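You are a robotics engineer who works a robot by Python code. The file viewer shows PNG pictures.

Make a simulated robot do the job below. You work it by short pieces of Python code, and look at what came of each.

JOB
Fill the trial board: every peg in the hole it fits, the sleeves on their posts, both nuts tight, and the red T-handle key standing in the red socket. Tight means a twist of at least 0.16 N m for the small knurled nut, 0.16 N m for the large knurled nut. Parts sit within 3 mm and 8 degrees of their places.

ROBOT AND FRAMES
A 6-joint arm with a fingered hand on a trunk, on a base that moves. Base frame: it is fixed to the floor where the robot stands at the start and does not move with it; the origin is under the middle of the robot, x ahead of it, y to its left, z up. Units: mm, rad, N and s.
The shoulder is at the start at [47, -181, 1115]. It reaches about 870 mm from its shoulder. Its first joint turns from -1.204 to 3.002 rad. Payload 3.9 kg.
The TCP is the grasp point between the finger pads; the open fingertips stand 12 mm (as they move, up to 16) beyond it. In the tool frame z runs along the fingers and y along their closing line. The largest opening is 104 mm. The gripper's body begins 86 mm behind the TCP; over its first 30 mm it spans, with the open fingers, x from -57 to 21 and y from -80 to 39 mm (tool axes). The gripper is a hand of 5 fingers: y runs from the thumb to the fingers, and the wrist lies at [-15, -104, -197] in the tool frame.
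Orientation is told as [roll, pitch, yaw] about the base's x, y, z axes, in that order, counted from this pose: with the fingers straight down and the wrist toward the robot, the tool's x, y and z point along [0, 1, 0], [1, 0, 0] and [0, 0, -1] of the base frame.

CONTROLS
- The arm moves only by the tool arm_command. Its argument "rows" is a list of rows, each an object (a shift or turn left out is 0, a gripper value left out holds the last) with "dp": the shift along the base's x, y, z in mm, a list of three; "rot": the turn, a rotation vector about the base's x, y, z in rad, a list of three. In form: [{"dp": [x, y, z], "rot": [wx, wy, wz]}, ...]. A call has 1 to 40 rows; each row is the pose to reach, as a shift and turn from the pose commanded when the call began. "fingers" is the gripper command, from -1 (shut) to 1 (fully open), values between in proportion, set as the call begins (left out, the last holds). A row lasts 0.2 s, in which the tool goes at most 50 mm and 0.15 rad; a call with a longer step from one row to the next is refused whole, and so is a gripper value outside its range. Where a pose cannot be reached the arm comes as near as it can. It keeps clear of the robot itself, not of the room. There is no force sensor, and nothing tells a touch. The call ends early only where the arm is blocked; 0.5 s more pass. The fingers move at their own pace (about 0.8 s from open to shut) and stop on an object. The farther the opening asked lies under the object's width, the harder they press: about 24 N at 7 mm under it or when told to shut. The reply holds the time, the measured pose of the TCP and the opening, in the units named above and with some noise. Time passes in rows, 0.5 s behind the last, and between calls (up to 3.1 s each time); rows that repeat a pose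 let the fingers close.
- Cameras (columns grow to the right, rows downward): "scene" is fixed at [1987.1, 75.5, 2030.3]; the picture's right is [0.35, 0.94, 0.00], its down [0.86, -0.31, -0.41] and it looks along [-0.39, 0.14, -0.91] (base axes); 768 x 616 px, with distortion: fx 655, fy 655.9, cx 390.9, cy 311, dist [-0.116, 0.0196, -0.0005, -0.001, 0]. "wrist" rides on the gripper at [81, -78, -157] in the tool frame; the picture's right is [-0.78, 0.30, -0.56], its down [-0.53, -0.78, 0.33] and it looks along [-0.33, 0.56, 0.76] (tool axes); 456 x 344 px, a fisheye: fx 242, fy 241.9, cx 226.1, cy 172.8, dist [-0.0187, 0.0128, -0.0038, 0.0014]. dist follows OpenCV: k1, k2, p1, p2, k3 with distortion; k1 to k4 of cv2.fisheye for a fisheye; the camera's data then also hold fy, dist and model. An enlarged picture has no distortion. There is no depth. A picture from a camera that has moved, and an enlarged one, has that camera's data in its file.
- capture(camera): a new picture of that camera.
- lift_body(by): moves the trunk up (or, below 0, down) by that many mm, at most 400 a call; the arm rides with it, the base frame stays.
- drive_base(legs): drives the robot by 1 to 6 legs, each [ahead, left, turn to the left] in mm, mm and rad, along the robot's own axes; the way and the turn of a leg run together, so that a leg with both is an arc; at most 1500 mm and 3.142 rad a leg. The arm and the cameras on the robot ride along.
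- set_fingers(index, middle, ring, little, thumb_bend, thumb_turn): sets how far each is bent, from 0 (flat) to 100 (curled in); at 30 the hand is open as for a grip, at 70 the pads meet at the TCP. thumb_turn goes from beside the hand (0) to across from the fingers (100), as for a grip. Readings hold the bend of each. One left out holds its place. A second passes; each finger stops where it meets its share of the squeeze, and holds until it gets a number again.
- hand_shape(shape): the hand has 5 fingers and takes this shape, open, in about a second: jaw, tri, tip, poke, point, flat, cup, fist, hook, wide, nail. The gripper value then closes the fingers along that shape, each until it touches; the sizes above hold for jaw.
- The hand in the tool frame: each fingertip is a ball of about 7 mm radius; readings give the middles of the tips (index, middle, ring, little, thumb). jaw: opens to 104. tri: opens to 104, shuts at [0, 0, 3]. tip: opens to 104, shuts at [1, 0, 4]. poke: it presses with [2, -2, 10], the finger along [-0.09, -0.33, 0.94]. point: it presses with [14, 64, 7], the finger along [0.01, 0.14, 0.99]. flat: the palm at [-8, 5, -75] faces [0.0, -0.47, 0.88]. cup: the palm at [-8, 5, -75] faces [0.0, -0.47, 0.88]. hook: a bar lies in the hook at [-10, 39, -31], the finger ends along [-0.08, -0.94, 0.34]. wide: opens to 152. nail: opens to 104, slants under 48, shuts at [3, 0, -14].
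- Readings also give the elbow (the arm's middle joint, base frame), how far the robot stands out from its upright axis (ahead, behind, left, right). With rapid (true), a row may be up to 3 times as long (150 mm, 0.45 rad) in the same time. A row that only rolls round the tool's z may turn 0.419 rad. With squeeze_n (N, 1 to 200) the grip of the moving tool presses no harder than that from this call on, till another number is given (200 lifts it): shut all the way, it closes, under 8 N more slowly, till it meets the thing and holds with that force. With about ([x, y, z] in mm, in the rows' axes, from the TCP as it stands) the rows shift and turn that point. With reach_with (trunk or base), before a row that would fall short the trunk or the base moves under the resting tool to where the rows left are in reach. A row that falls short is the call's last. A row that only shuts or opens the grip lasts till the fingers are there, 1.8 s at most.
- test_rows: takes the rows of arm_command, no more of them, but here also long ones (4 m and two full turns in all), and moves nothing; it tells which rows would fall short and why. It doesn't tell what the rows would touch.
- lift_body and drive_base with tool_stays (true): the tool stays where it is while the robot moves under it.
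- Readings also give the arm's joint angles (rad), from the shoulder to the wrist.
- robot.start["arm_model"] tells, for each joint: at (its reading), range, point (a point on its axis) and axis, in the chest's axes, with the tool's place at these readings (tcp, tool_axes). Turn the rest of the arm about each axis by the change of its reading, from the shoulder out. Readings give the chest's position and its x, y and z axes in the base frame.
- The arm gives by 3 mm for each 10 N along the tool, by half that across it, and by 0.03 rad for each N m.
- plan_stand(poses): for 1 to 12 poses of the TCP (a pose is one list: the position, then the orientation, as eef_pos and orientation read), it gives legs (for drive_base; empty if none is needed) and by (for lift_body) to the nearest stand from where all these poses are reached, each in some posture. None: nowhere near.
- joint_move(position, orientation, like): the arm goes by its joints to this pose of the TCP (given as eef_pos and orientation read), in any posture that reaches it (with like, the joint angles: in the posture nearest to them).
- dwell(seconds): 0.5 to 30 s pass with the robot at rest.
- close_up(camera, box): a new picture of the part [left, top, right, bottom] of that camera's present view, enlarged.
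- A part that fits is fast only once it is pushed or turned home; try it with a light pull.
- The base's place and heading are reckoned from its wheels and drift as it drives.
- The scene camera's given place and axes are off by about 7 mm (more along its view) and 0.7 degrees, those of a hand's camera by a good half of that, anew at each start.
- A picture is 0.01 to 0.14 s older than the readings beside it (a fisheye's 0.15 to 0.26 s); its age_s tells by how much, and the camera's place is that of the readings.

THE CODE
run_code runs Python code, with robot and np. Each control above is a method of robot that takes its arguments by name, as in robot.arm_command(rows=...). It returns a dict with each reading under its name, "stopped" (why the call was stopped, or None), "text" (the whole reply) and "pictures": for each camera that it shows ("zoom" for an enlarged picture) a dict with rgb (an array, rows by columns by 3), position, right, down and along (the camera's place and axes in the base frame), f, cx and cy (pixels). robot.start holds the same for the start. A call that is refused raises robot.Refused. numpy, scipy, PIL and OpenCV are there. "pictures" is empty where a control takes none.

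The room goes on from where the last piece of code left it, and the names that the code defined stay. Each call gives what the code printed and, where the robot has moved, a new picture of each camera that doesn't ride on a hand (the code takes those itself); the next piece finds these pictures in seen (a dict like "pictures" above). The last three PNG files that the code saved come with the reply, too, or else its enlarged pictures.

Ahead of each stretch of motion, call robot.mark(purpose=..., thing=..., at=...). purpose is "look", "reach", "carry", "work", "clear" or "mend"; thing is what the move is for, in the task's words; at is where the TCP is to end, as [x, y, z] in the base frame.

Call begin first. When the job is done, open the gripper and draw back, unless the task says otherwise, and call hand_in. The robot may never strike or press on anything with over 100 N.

Request:
begin()

```text
The code runs in /workdir/runs/start0.
t: 0.0
eef_pos: [523.9, -485.2, 938.0]
orientation: [0.001, 0.002, 0.0]
opening: 103.4
shape: jaw
bend: [30.0, 30.0, 30.0, 30.0, 30.0, 97.0]
fingertips: [[5.7, 58.0, 3.3], [-11.6, 58.7, 3.6], [-27.8, 58.7, 0.3], [-42.9, 57.0, -18.3], [-0.6, -59.0, 2.1]]
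joint angles: [0.593, 1.058, 0.0, 1.805, 1.028, -1.494, 0.202]
elbow: [143.5, -473.5, 980.3]
trunk travel left (down, up): [-225.0, 232.0]
robot x, y, heading: [2.8, 2.4, -0.005]
stands out: [600.0, 304.0, 289.0, 546.0]
chest position: [10.0, -4.6, 1119.5]
chest axes: [[0.9897, 0.0006, -0.1429], [0.0, 1.0, 0.004], [0.1429, -0.0039, 0.9897]]
at 0 s; pictures: scene
```

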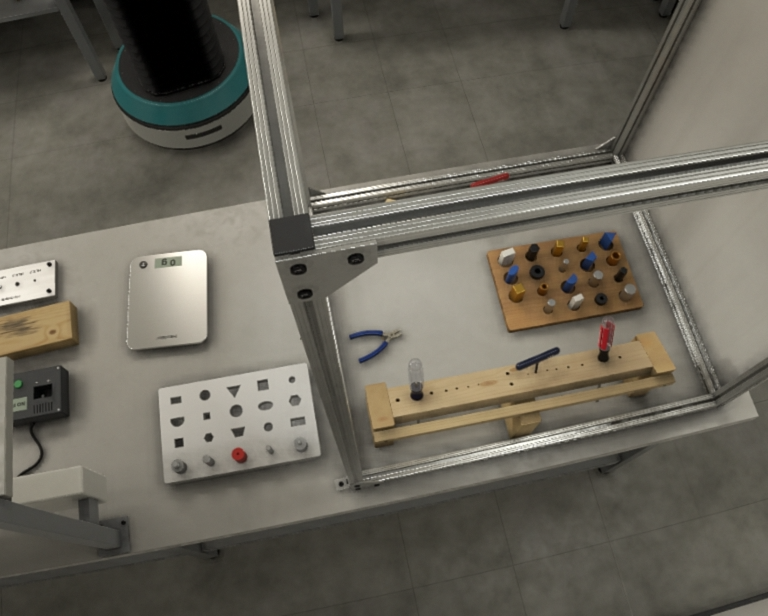

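```python
import json, os
from PIL import Image
print(robot.start.keys())
print({k:v for k,v in robot.start.items() if k not in ('pictures','text')})
print({k:(v if k!='rgb' else v.shape) for k,v in robot.start['pictures']['scene'].items()})
def save(p,name,scale=1):
    im=Image.fromarray(p['rgb'].astype('uint8'))
    if scale!=1: im=im.resize((int(im.width*scale),int(im.height*scale)),Image.LANCZOS)
    im.save(name)
r=robot.close_up(camera='scene',box=[150,350,330,494]); zb=r['pictures']['zoom']; save(zb,'zb.png'); print(r['text'])
print({k:(v if k!='rgb' else v.shape) for k,v in zb.items()})
r=robot.close_up(camera='scene',box=[478,215,653,345]); zt=r['pictures']['zoom']; save(zt,'zt.png')
r=robot.capture(camera='wrist'); w0=r['pictures']['wrist']; save(w0,'w0.png',2)
print({k:(v if k!='rgb' else v.shape) for k,v in w0.items()})
```

```text
dict_keys(['stopped', 'text', 't', 'eef_pos', 'orientation', 'opening', 'shape', 'bend', 'fingertips', 'joint angles', 'elbow', 'trunk travel left (down, up)', 'robot x, y, heading', 'stands out', 'chest position', 'chest axes', 'pictures', 'arm_model'])
{'stopped': None, 't': 0.0, 'eef_pos': [523.9, -485.2, 938.0], 'orientation': [0.001, 0.002, 0.0], 'opening': 103.4, 'shape': 'jaw', 'bend': [30.0, 30.0, 30.0, 30.0, 30.0, 97.0], 'fingertips': [[5.7, 58.0, 3.3], [-11.6, 58.7, 3.6], [-27.8, 58.7, 0.3], [-42.9, 57.0, -18.3], [-0.6, -59.0, 2.1]], 'joint angles': [0.593, 1.058, 0.0, 1.805, 1.028, -1.494, 0.202], 'elbow': [143.5, -473.5, 980.3], 'trunk travel left (down, up)': [-225.0, 232.0], 'robot x, y, heading': [2.8, 2.4, -0.005], 'stands out': [600.0, 304.0, 289.0, 546.0], 'chest position': [10.0, -4.6, 1119.5], 'chest axes': [[0.9897, 0.0006, -0.1429], [0.0, 1.0, 0.004], [0.1429, -0.0039, 0.9897]], 'arm_model': {'at': [0.59306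, 1.05749, 0.0, 1.80467, 1.0273, -1.4947, 0.20211], 'range': [[-1.15192, 2.96706], [-0.40143, 2.56563], [0.0, 0.0], [0.03491, 2.51327], [-2.86234, 2.86234], [-2.00713, 2.00713], [-3.00197, 3.00197]], 'point': [[38.0, -107.2, 1.3], [38.0, -176.9, 1.6], [65.3, -263.5, -38.5], [153.6, -465.7, -115.2], [239.3, -471.2, -61.1], [400.9, -489.7, 79.7], [440.0, -490.0, 41.0]], 'axis': [[-0.0006, -1.0, 0.0039], [-0.8283, -0.0017, -0.5603], [0.0, 0.0, 0.0], [-0.4883, -0.4879, 0.7235], [0.7421, 0.2039, 0.6385], [0.1404, -0.9788, 0.1494], [0.7099, -0.0057, -0.7043]], 'slides': [False, False, False, False, False, False, False], 'tcp': [532.5, -476.1, -100.6], 'tool_axes': [[0.001, 1.0, -0.0071], [0.9897, 0.0, 0.1431], [0.1431, -0.0072, -0.9897]]}}
{'position': array([1987.1,   75.5, 2030.3]), 'right': array([0.3451, 0.9385, 0.    ]), 'down': array([ 0.8552, -0.3145, -0.412 ]), 'along': array([-0.3867,  0.1422, -0.9112]), 'f': 655.0, 'cx': 390.9, 'cy': 311.0, 'fy': 655.9, 'dist': array([-0.116 ,  0.0196, -0.0005, -0.001 ,  0.    ]), 'model': 'radial', 'age_s': 0.078, 'rgb': (616, 768, 3)}
4.13 times; it has an f, cx and cy of its own
{'position': array([1987.1,   75.5, 2030.3]), 'right': array([0.3451, 0.9385, 0.    ]), 'down': array([ 0.8552, -0.3145, -0.412 ]), 'along': array([-0.3867,  0.1422, -0.9112]), 'f': 2706.7, 'cx': 1019.9, 'cy': -160.7, 'age_s': 0.078, 'rgb': (614, 768, 3)}
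{'position': array([ 448.1, -402.5, 1095. ]), 'right': array([ 0.2966, -0.7777,  0.5544]), 'down': array([-0.7784, -0.5332, -0.3313]), 'along': array([ 0.5532, -0.3333, -0.7635]), 'f': 242.0, 'cx': 226.1, 'cy': 172.8, 'fy': 241.9, 'dist': array([-0.0187,  0.0128, -0.0038,  0.0014]), 'model': 'fisheye', 'age_s': 0.232, 'rgb': (344, 456, 3)}
at 0 s; pictures: zb.png, zt.png, w0.png
```

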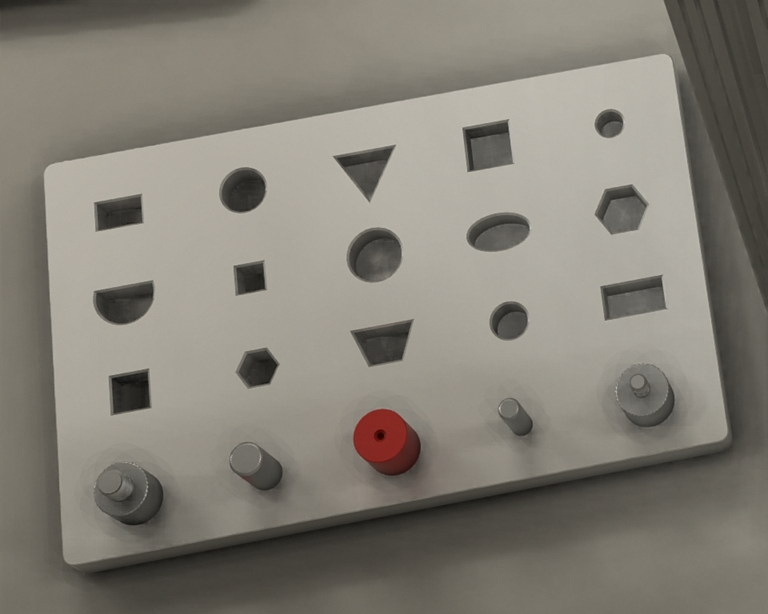

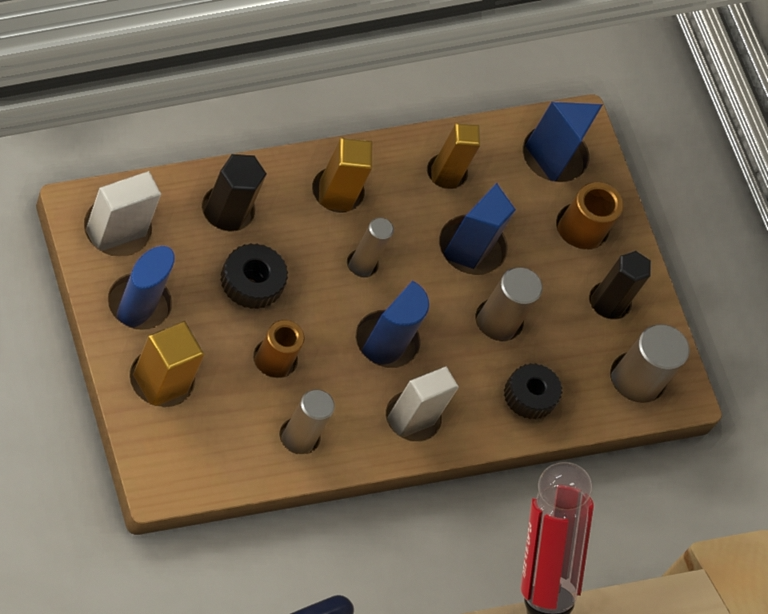

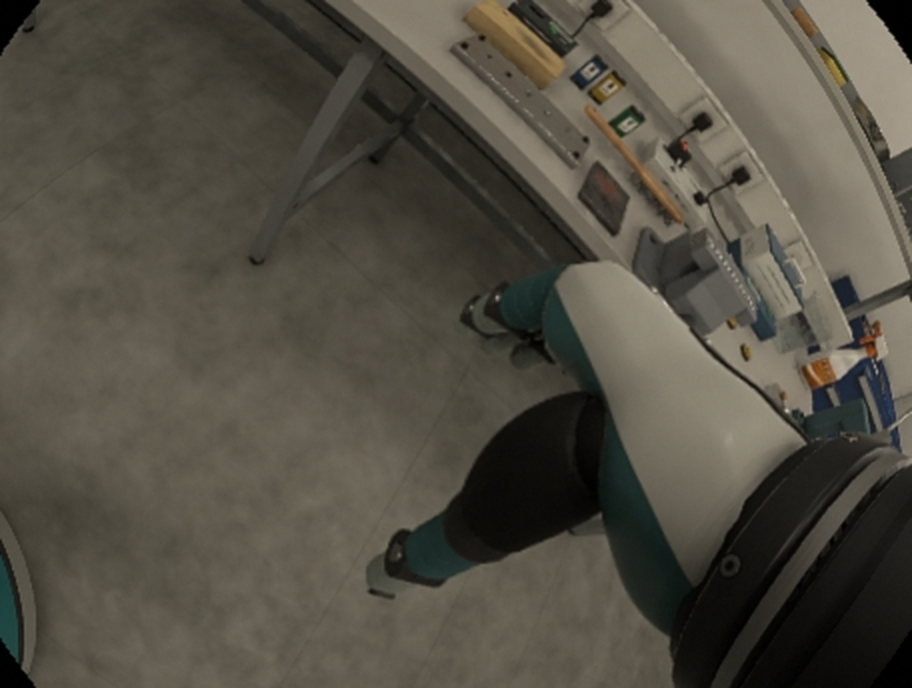

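```python
r=robot.close_up(camera='scene',box=[420,130,560,240]); z1=r['pictures']['zoom']; save(z1,'z1.png')
r=robot.close_up(camera='scene',box=[230,110,480,310]); z2=r['pictures']['zoom']; save(z2,'z2.png')
r=robot.close_up(camera='scene',box=[320,200,768,560]); z3=r['pictures']['zoom']; save(z3,'z3.png')
```

```text
at 0 s; pictures: z1.png, z2.png, z3.png
```

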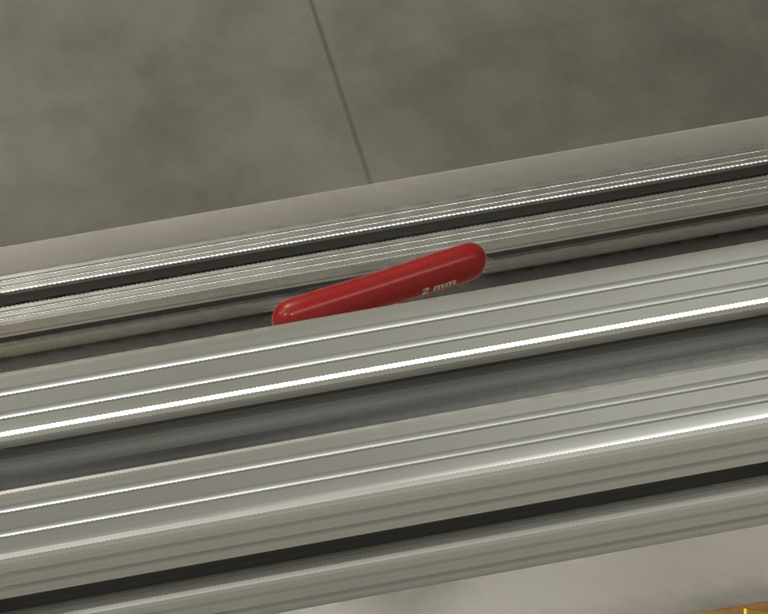

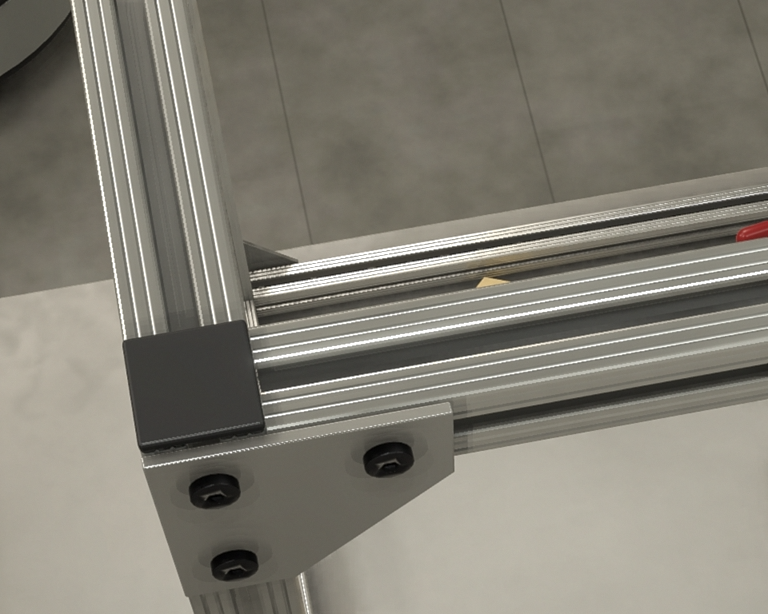

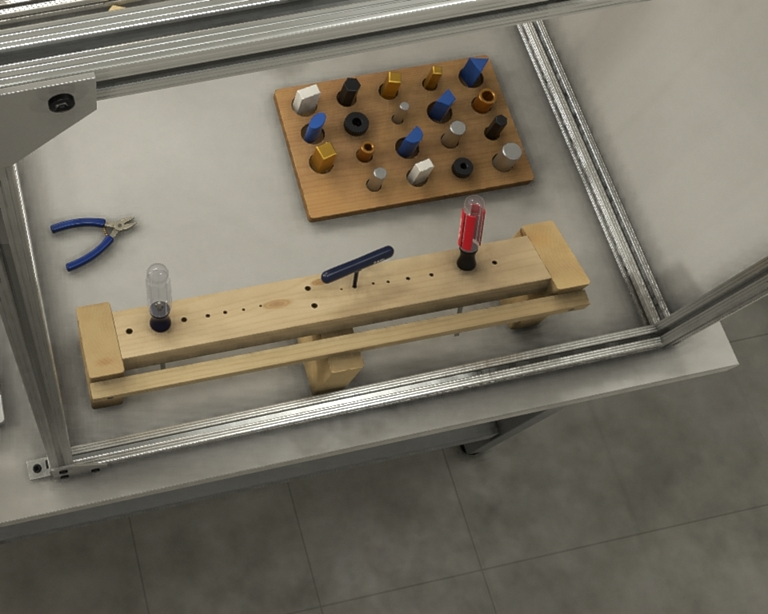

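```python
import cv2
from scipy.spatial.transform import Rotation as Rot
np.set_printoptions(precision=2,suppress=True,linewidth=160)
def Rcam(p):
    R=np.array([p['right'],p['down'],p['along']],float)
    U,_,Vt=np.linalg.svd(R); return U@Vt
def Kof(p): return np.array([[p['f'],0,p['cx']],[0,p.get('fy',p['f']),p['cy']],[0,0,1.]])
def rayc(p,uv):
    uv=np.array(uv,float).reshape(-1,1,2)
    m=p.get('model')
    if m=='fisheye': n=cv2.fisheye.undistortPoints(uv,Kof(p),np.array(p['dist'],float))
    elif m=='radial': n=cv2.undistortPointsIter(uv,Kof(p),np.array(p['dist'],float),None,None,(3,50,1e-9))
    else: n=(uv-[p['cx'],p['cy']])/p['f']
    n=n.reshape(-1,2); d=np.c_[n,np.ones(len(n))]
    return d/np.linalg.norm(d,axis=1)[:,None]
def ray(p,uv): return rayc(p,uv)@Rcam(p)
def onz(p,uv,z):
    d=ray(p,uv); t=(z-p['position'][2])/d[:,2]
    return (p['position']+d*t[:,None]).squeeze()
def proj(p,X):
    X=np.array(X,float).reshape(-1,3); c=(X-p['position'])@Rcam(p).T
    m=p.get('model')
    if m=='fisheye':
        r=np.hypot(c[:,0],c[:,1]); th=np.arctan2(r,c[:,2]); k=p['dist']
        td=th*(1+k[0]*th**2+k[1]*th**4+k[2]*th**6+k[3]*th**8)
        s=td/np.maximum(r,1e-9)
        return np.c_[p['f']*c[:,0]*s+p['cx'],p['fy']*c[:,1]*s+p['cy']].squeeze()
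    if m=='radial':
        return cv2.projectPoints(c,np.zeros(3),np.zeros(3),Kof(p),np.array(p['dist'],float))[0].reshape(-1,2).squeeze()
    return (c[:,:2]/c[:,2:]*p['f']+[p['cx'],p['cy']]).squeeze()
def tri(obs):
    A=np.zeros((3,3)); b=np.zeros(3)
    for p,uv in obs:
        d=ray(p,uv)[0]; M=np.eye(3)-np.outer(d,d); A+=M; b+=M@p['position']
    X=np.linalg.solve(A,b)
    return X,[np.linalg.norm(np.cross(X-p['position'],ray(p,uv)[0])) for p,uv in obs]
S0=robot.start['pictures']['scene']
r=robot.close_up(camera='scene',box=[0,240,160,368]); z4=r['pictures']['zoom']; save(z4,'z4.png')
r=robot.close_up(camera='wrist',box=[210,0,340,98]); z5=r['pictures']['zoom']; save(z5,'z5.png')
for z in (700,750,800,850):
    print(z)
    for n,uv in dict(edge1=(0,250),edge2=(265,202),edge3=(600,146),far1=(0,578),far2=(757,418),board=(240,420),tray=(565,280),postbase=(355,485),post2=(716,400),post3=(616,160)).items():
        print('  ',n,onz(S0,uv,z))
print(onz(S0,(185,148),0))
```

```text
700
   edge1 [ 942.35 -552.62  700.  ]
   edge2 [1044.87   96.36  700.  ]
   edge3 [1171.86  948.67  700.  ]
   far1 [1700.47 -644.73  700.  ]
   far2 [1933.46  938.    700.  ]
   board [1548.18  -99.15  700.  ]
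   tray [1487.47  685.75  700.  ]
   postbase [1756.78   83.57  700.  ]
   post2 [1864.26  871.43  700.  ]
   post3 [1225.14  966.68  700.  ]
750
   edge1 [ 981.62 -529.01  750.  ]
   edge2 [1080.28   95.57  750.  ]
   edge3 [1202.5   915.85  750.  ]
   far1 [1711.25 -617.66  750.  ]
   far2 [1935.48  905.58  750.  ]
   board [1564.68  -92.58  750.  ]
   tray [1506.25  662.81  750.  ]
   postbase [1765.44   83.27  750.  ]
   post2 [1868.88  841.51  750.  ]
   post3 [1253.78  933.19  750.  ]
800
   edge1 [1020.89 -505.41  800.  ]
   edge2 [1115.69   94.79  800.  ]
   edge3 [1233.14  883.04  800.  ]
   far1 [1722.02 -590.59  800.  ]
   far2 [1937.5   873.17  800.  ]
   board [1581.17  -86.02  800.  ]
   tray [1525.03  639.88  800.  ]
   postbase [1774.09   82.96  800.  ]
   post2 [1873.49  811.6   800.  ]
   post3 [1282.41  899.69  800.  ]
850
   edge1 [1060.15 -481.8   850.  ]
   edge2 [1151.11   94.01  850.  ]
   edge3 [1263.78  850.22  850.  ]
   far1 [1732.79 -563.52  850.  ]
   far2 [1939.51  840.75  850.  ]
   board [1597.67  -79.45  850.  ]
   tray [1543.81  616.94  850.  ]
   postbase [1782.75   82.66  850.  ]
   post2 [1878.11  781.68  850.  ]
   post3 [1311.05  866.2   850.  ]
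[ 192.18 -122.      0.  ]
at 0 s; pictures: z4.png, z5.png
```

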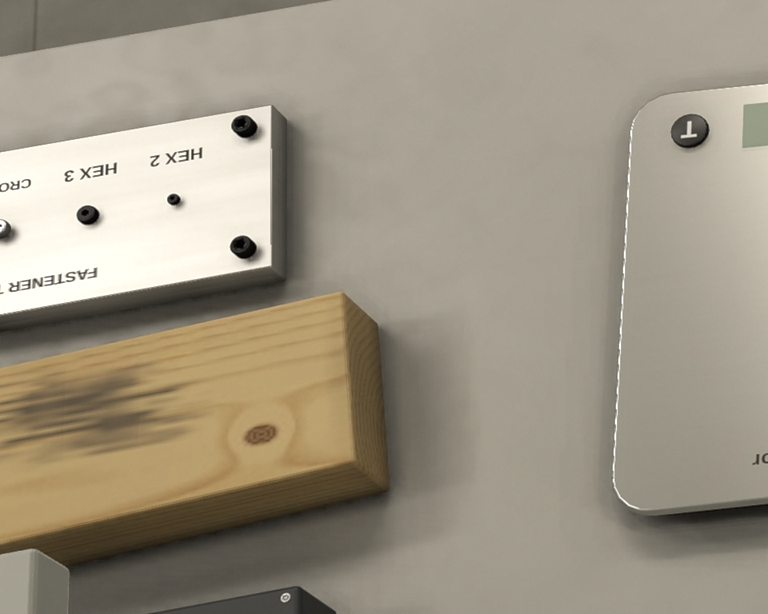

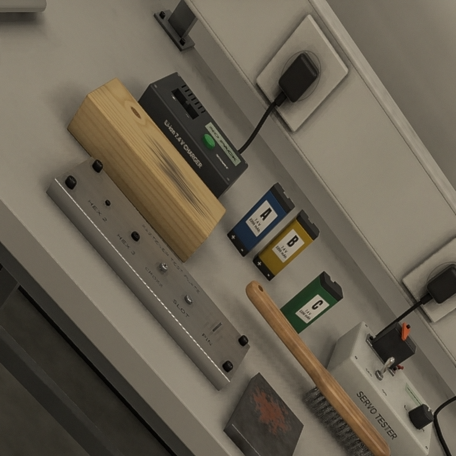

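```python
print({k:(v if k!='rgb' else v.shape) for k,v in z5.items()})
for a,b in [((243,126),(70,182)),((243,246),(97,166)),((87,214),(135,236)),((173,199),(108,203)),((261,433),(137,112)),((344,293),(68,124)),((355,461),(113,79))]:
    print(tri([(z4,a),(z5,b)]))
r=robot.close_up(camera='wrist',box=[0,0,456,344]); save(r['pictures']['zoom'],'z5.png',2)
r=robot.close_up(camera='scene',box=[0,0,384,308]); save(r['pictures']['zoom'],'z6.png')
r=robot.close_up(camera='scene',box=[0,308,384,616]); save(r['pictures']['zoom'],'z7.png')
```

```text
{'position': array([ 448.1, -402.5, 1095. ]), 'right': array([ 0.3 , -0.78,  0.55]), 'down': array([-0.78, -0.53, -0.33]), 'along': array([ 0.55, -0.33, -0.76]), 'f': 629.8, 'cx': 51.3, 'cy': 635.7, 'age_s': 0.232, 'rgb': (456, 456, 3)}
(array([1101.01, -392.37,  801.46]), [np.float64(6.2540193909324735), np.float64(6.254019390932523)])
(array([1166.01, -402.5 ,  800.88]), [np.float64(5.184361695681414), np.float64(5.184361695681323)])
(array([1123.07, -469.17,  799.57]), [np.float64(6.113889349944867), np.float64(6.113889349944677)])
(array([1129.  , -430.26,  800.19]), [np.float64(5.506654738581738), np.float64(5.506654738581894)])
(array([1277.23, -402.45,  820.38]), [np.float64(2.9456700240429923), np.float64(2.9456700240432676)])
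(array([1202.74, -360.49,  794.35]), [np.float64(8.39036448322515), np.float64(8.390364483225138)])
(array([1303.1 , -364.93,  816.15]), [np.float64(4.203592611565736), np.float64(4.203592611565635)])
at 0 s; pictures: z5.png, z6.png, z7.png
```

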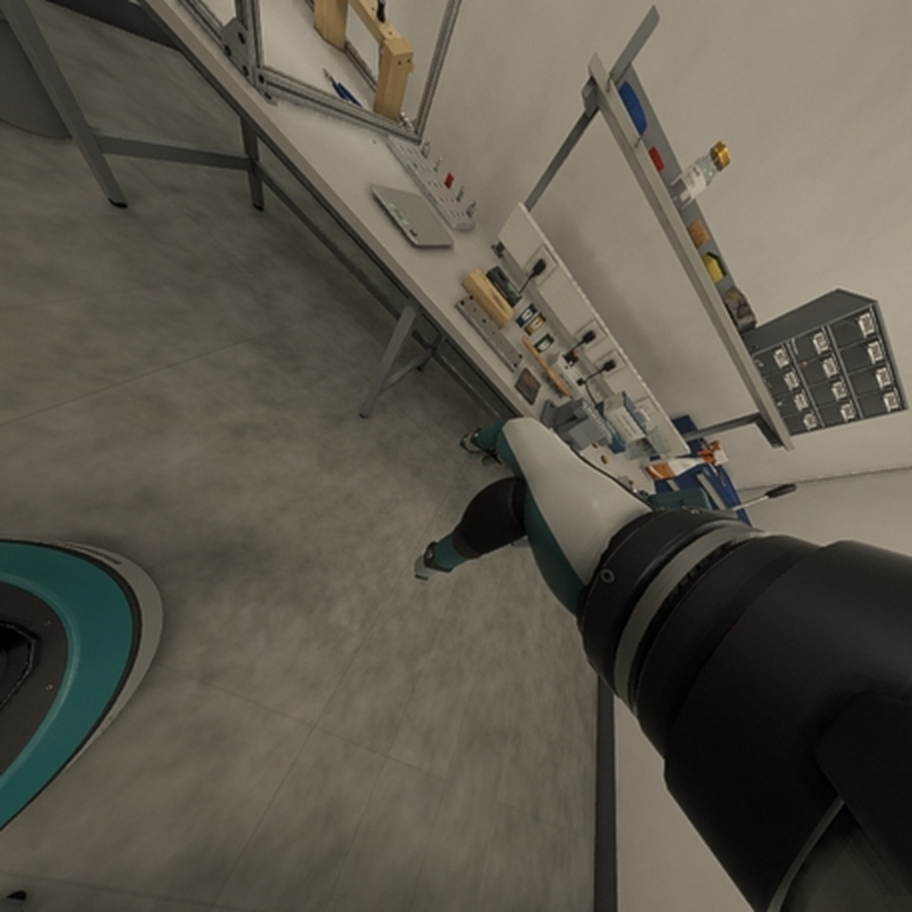

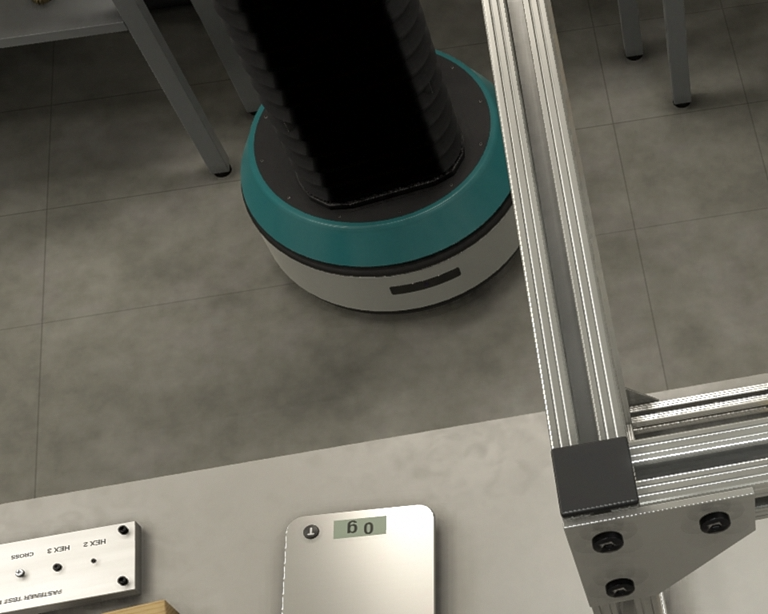

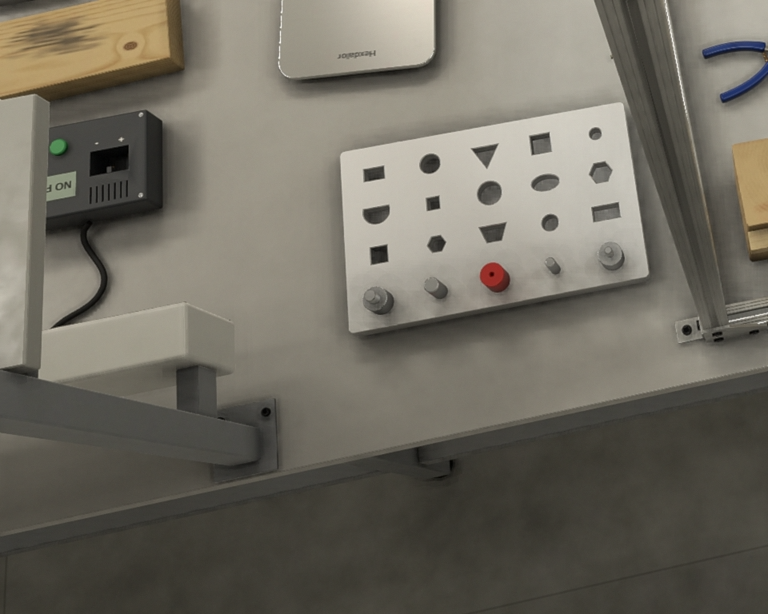

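```python
import time
def zoom(cam,box):
    return robot.close_up(camera=cam,box=[float(b) for b in box])['pictures']['zoom']
B1=zoom('scene',[150,375,260,490]); B2=zoom('scene',[220,358,330,473])
T1=zoom('scene',[480,228,590,338]); T2=zoom('scene',[545,218,655,328])
for p in (B1,B2,T1,T2): print({k:(v if k!='rgb' else v.shape) for k,v in p.items() if k in('f','cx','cy','rgb')})
save(B1,'B1.png',1.5); save(B2,'B2.png',1.5)
```

```text
{'f': 3384.6, 'cx': 1361.2, 'cy': -332.4, 'rgb': (614, 768, 3)}
{'f': 3432.6, 'cx': 998.1, 'cy': -246.3, 'rgb': (614, 768, 3)}
{'f': 3616.4, 'cx': -419.9, 'cy': 463.3, 'rgb': (614, 768, 3)}
{'f': 3585.4, 'cx': -780.7, 'cy': 519.3, 'rgb': (614, 768, 3)}
at 0 s; pictures: B1.png, B2.png
```

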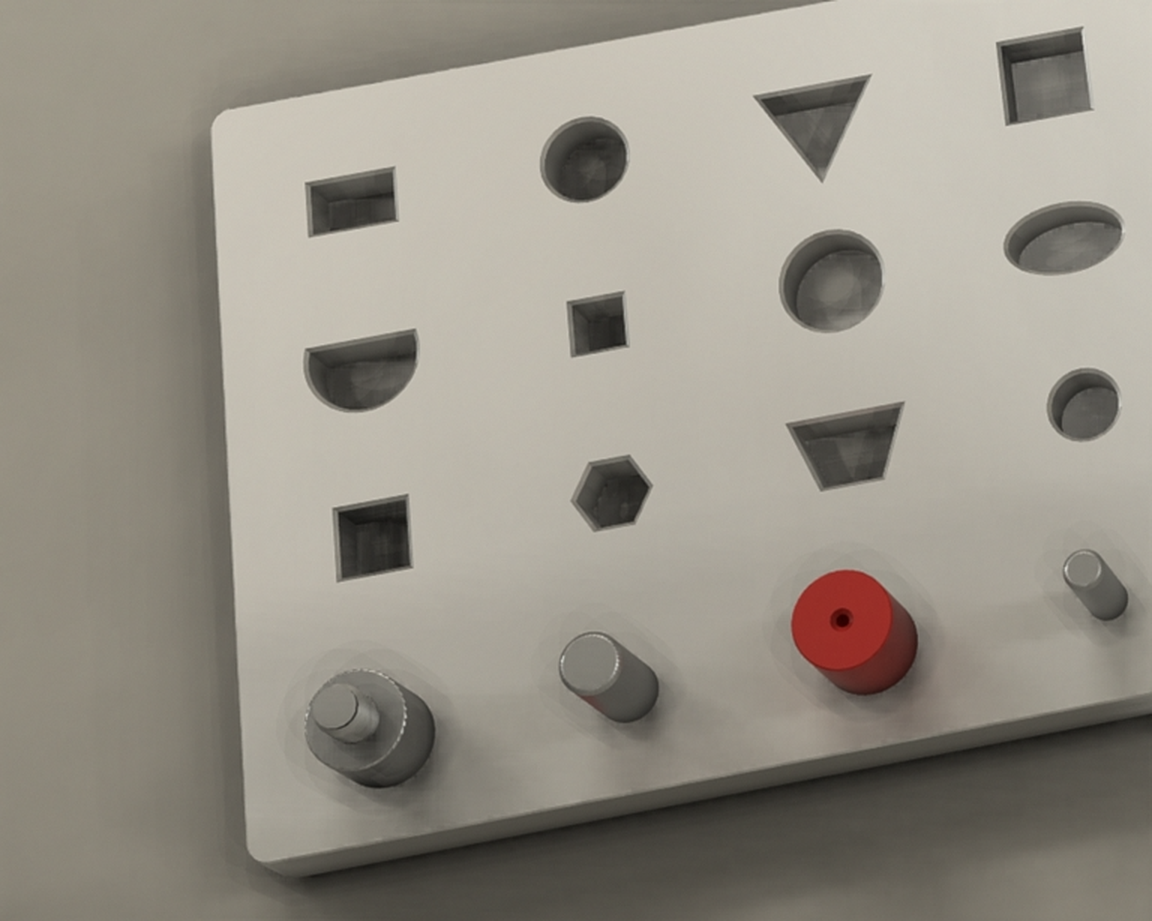

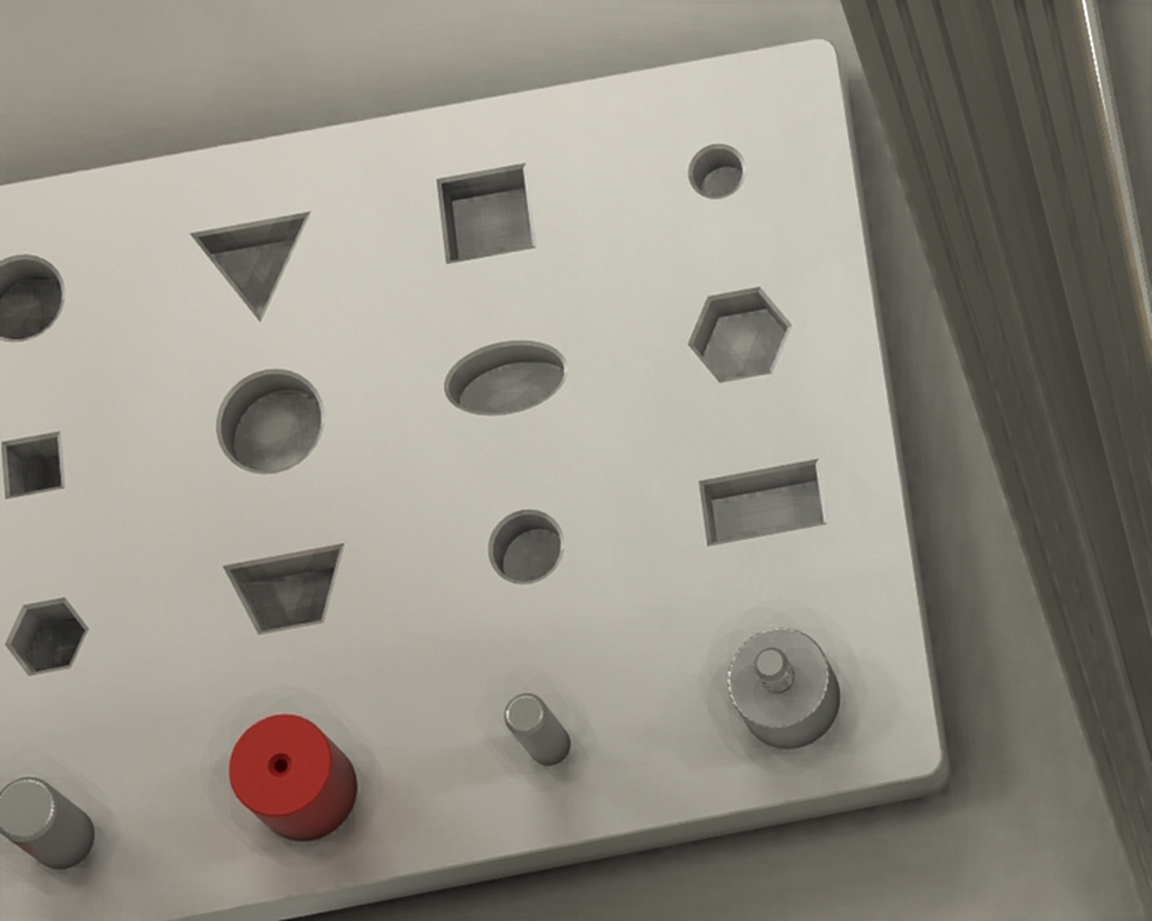

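```python
save(T1,'T1.png',1.5); save(T2,'T2.png',1.5)
```

```text
at 0 s; pictures: T1.png, T2.png
```

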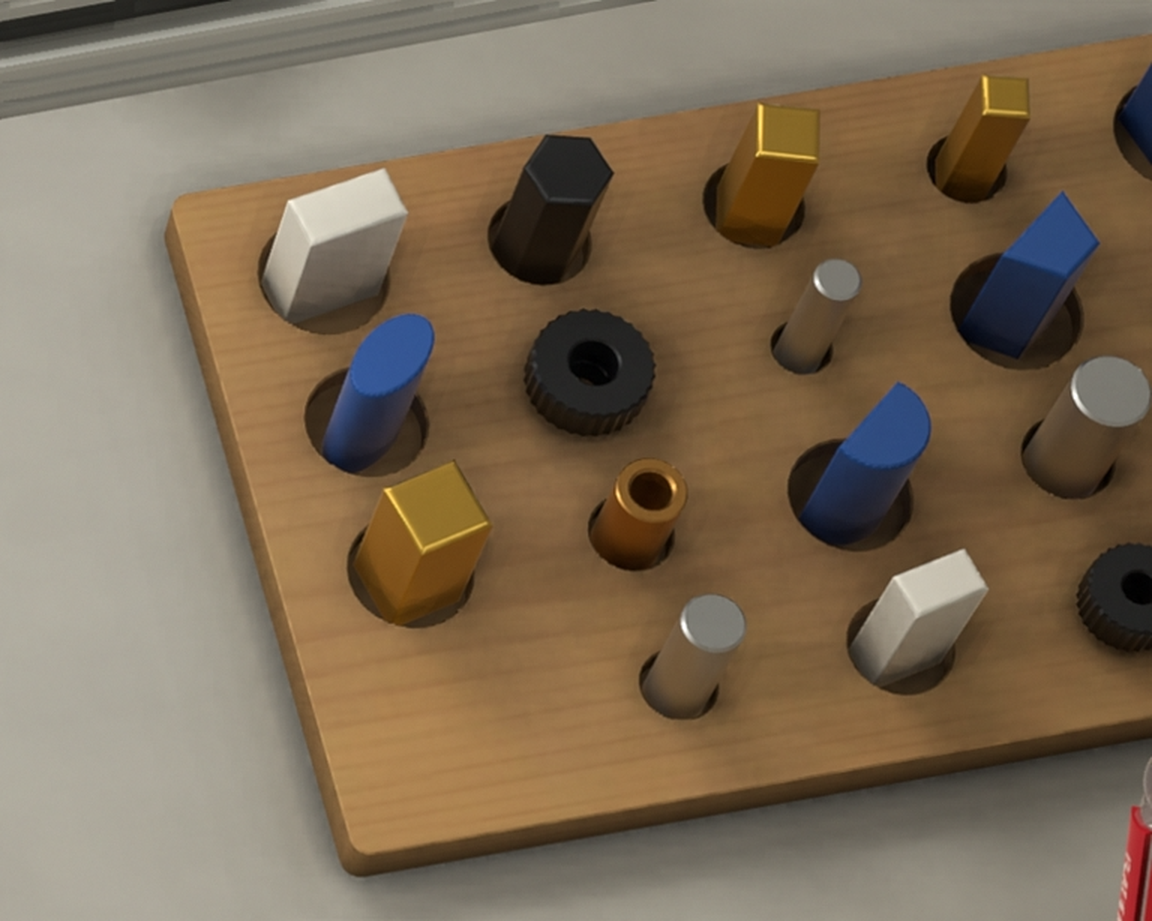

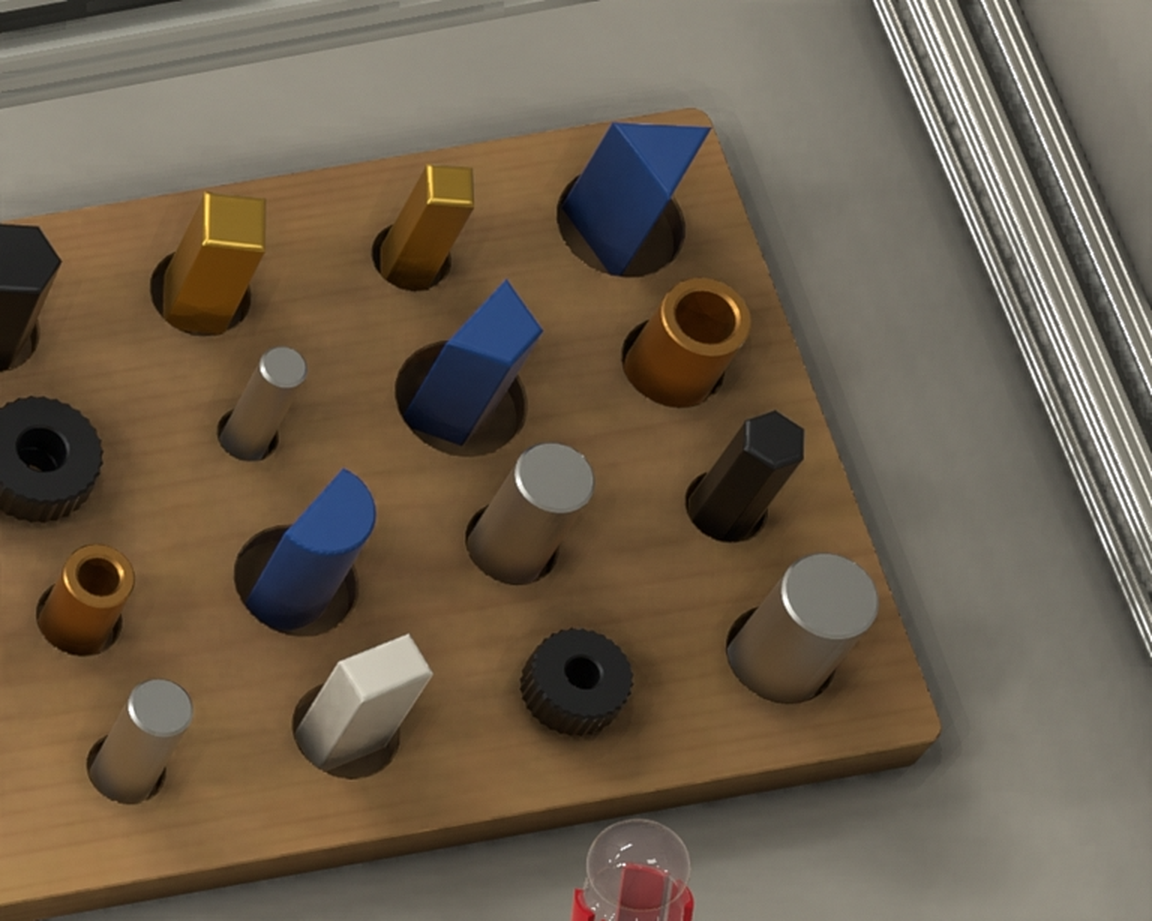

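```python
from PIL import ImageDraw
def rectify(p,center,ang,z,w,h,s=4):
    # picture of plane z as seen from the robot: up = direction ang, right = to its right
    ex=np.array([np.cos(ang),np.sin(ang),0]); ey=np.array([-np.sin(ang),np.cos(ang),0])
    jj,ii=np.meshgrid(np.arange(int(w*s)),np.arange(int(h*s)))
    a=(h*s/2-ii)/s; b=(w*s/2-jj)/s
    X=np.array([center[0],center[1],z])+a[...,None]*ex+b[...,None]*ey
    uv=proj(p,X.reshape(-1,3)).reshape(ii.shape+(2,)).astype(np.float32)
    return cv2.remap(p['rgb'],uv[...,0],uv[...,1],cv2.INTER_CUBIC)
def grid(img,s,step=20):
    im=Image.fromarray(img); d=ImageDraw.Draw(im); H,W=img.shape[:2]
    for b in range(-400,401,step):
        x=W/2-b*s
        if 0<=x<W: d.line([(x,0),(x,8)],fill=(255,255,0)); d.text((x+2,8),str(b),fill=(255,255,0))
        y=H/2-b*s
        if 0<=y<H: d.line([(0,y),(8,y)],fill=(255,255,0)); d.text((9,y-4),str(b),fill=(255,255,0))
    return im
bc=onz(S0,(240,424),795); print(bc)
grid(rectify(zb,bc,-0.152,795,320,220,4),4).save('rb.png')
tc=onz(S0,(565,281),788); print(tc)
grid(rectify(zt,tc,-0.152,788,340,260,4),4).save('rt.png')
# frame
for z in (1400,1450,1500,1550,1600): print(z,onz(S0,(291,232),z),onz(S0,(255,0),z),onz(S0,(768,152),z))
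```

```text
[1587.22  -88.77  795.  ]
[1522.68  644.3   788.  ]
1400 [1589.82  102.23 1400.  ] [1206.85  160.19 1400.  ] [1678.09  692.71 1400.  ]
1450 [1621.34  100.11 1450.  ] [1268.75  153.48 1450.  ] [1702.6   643.75 1450.  ]
1500 [1652.85   97.99 1500.  ] [1330.64  146.76 1500.  ] [1727.11  594.79 1500.  ]
1550 [1684.37   95.87 1550.  ] [1392.54  140.04 1550.  ] [1751.63  545.83 1550.  ]
1600 [1715.88   93.75 1600.  ] [1454.43  133.32 1600.  ] [1776.14  496.86 1600.  ]
at 0 s; pictures: rb.png, rt.png
```

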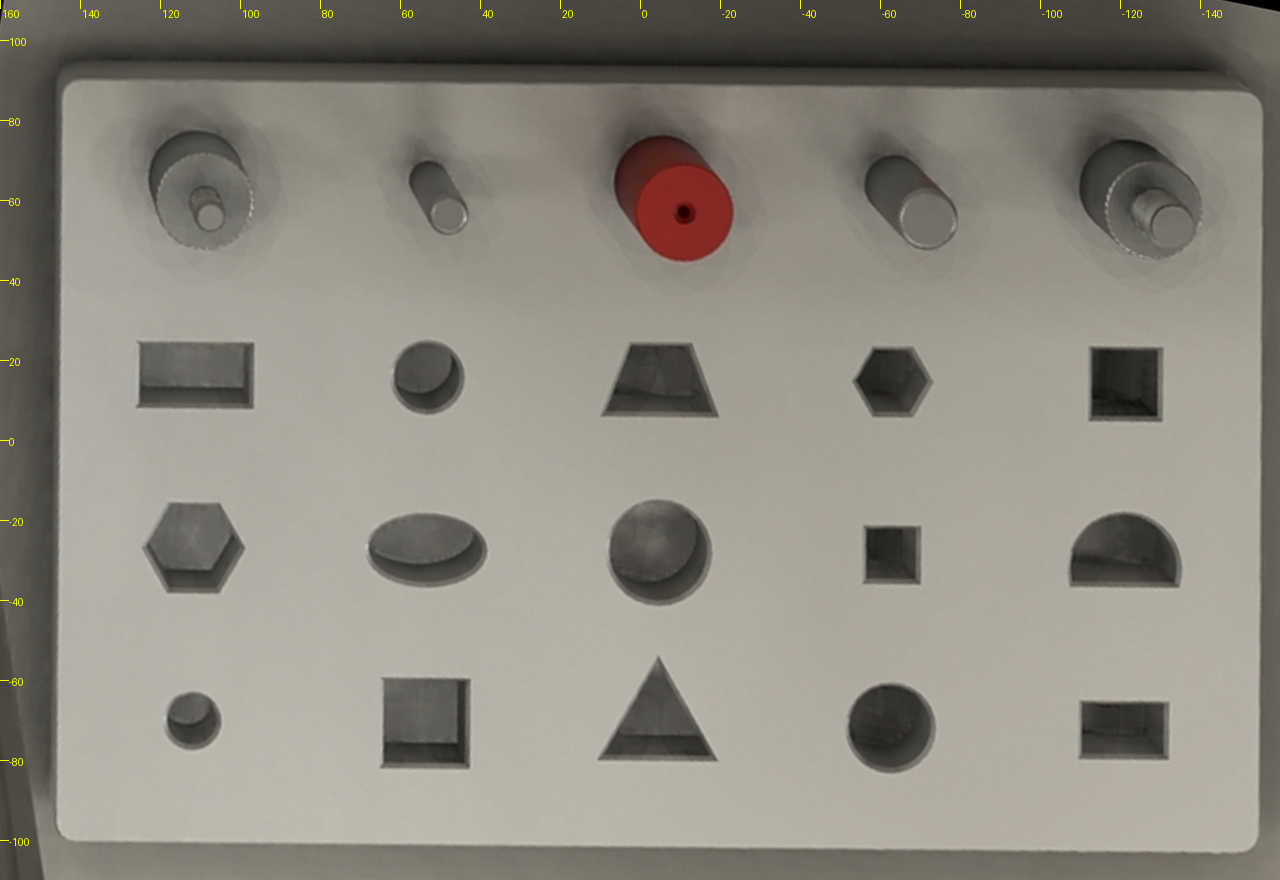

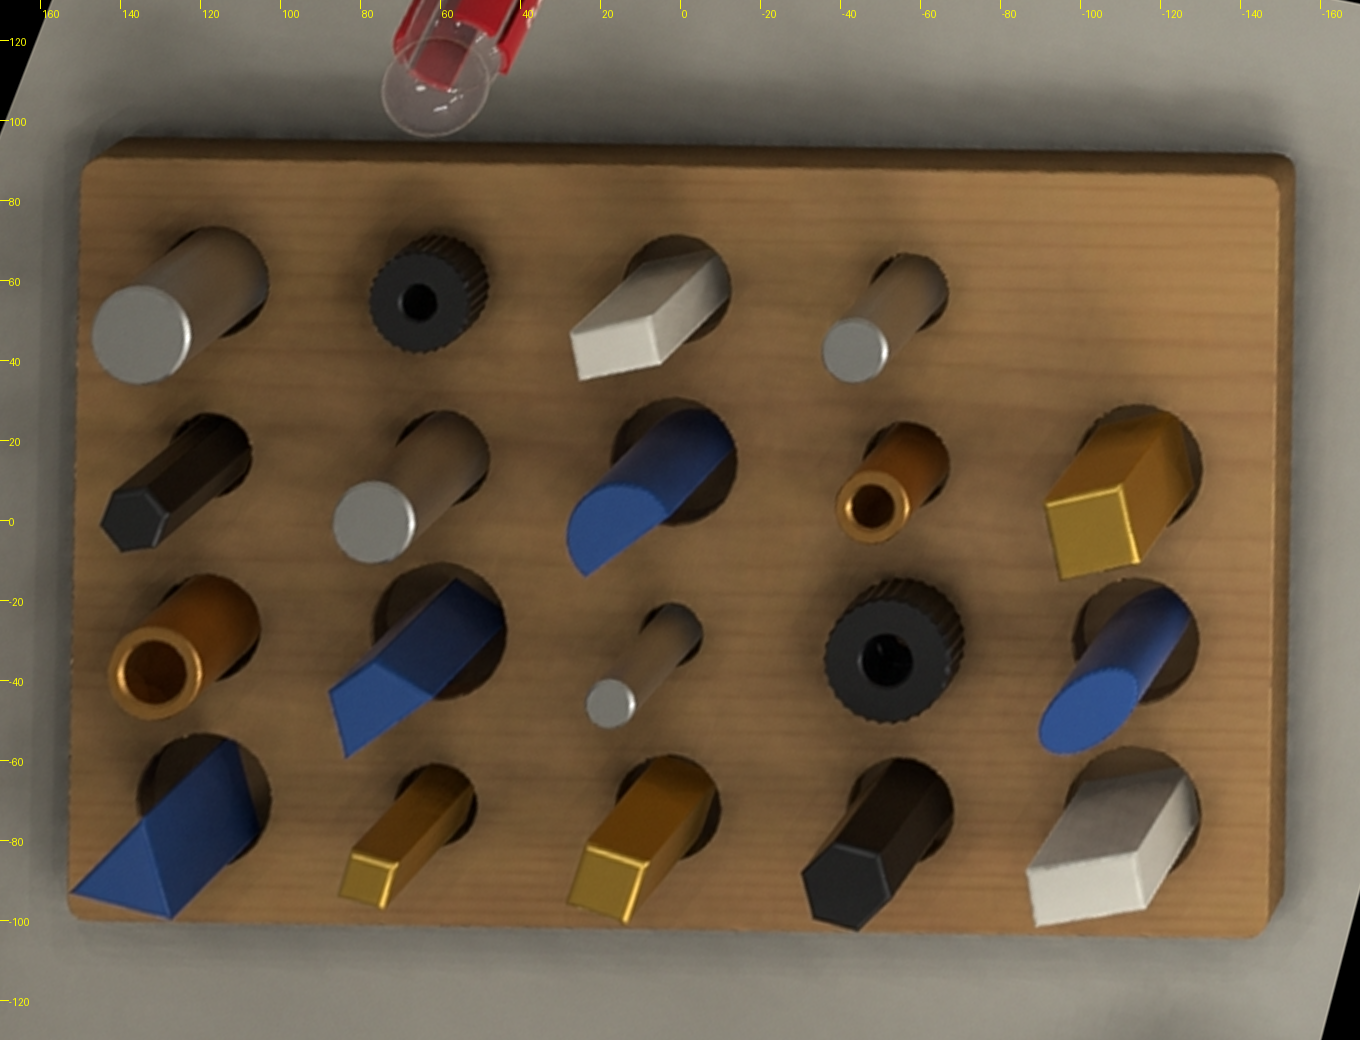

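```python
TH=-0.158
def Rz(a): return Rot.from_euler('z',a).as_matrix()
RT=Rz(TH)
def T2B(x): return RT@np.array(x,float)
def B2T(x): return np.array(x,float)@RT
print('board',B2T(bc),'tray',B2T(tc))
for n,uv,z in [('edge',(0,250),775),('edge',(265,202),775),('edge',(600,146),775),('far',(757,418),775),('postfar',(355,485),775),('postleft',(616,160),775),('shelfplate',(130,520),775),('scale',(207,250),790),('scale',(128,348),790),('key',(490,180),900),('key',(490,180),950),('wood',(390,200),850),('screwdr',(608,322),1000),('rack',(640,345),900)]:
    print(n,z,B2T(onz(S0,uv,z)))
for z in (1100,1200,1300): print('shelf',z,B2T(onz(S0,(12,358),z)),B2T(onz(S0,(12,500),z)))
def pose(u,v,z,yaw=0): return list(map(float,T2B([u,v,z])))+[0,0,TH+yaw]
for P in ([pose(1645,265,850),pose(1645,30,850),pose(1510,265,830)],[pose(1645,265,850,0.6),pose(1645,265,850,-0.6)],[pose(1460,990,820),pose(1330,760,820)]):
    print(robot.plan_stand(poses=P)['text'])
```

```text
board [1581.42  162.08  795.  ] tray [1402.34  875.86  788.  ]
edge 775 [1070.16 -353.23  775.  ]
edge 775 [1069.33  266.76  775.  ]
edge 775 [1061.13 1079.86  775.  ]
far 775 [1772.43 1182.99  775.  ]
postfar 775 [1734.64  360.54  775.  ]
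postleft 775 [1108.1  1104.55  775.  ]
shelfplate 775 [1722.97  -69.67  775.  ]
scale 790 [1178.75  128.59  790.  ]
scale 790 [1377.69  -52.7   790.  ]
key 900 [1193.58  748.31  900.  ]
key 950 [1227.07  732.33  950.  ]
wood 850 [1170.    538.93  850.  ]
screwdr 1000 [1586.84  843.2  1000.  ]
rack 900 [1608.67  932.94  900.  ]
shelf 1100 [1502.49 -130.01 1100.  ] [1725.41 -124.35 1100.  ]
shelf 1200 [1550.65  -74.41 1200.  ] [1749.6   -69.36 1200.  ]
shelf 1300 [1598.8   -18.81 1300.  ] [1773.79  -14.37 1300.  ]
legs: [[900.0, 75.0, 0.0], [0.0, 0.0, 0.262]]
by: -100.0
legs: [[975.0, 300.0, 0.0], [0.0, 0.0, 0.262]]
by: -100.0
legs: [[900.0, 675.0, 0.0], [0.0, 0.0, 0.262]]
by: -100.0
at 0 s; pictures: scene
```

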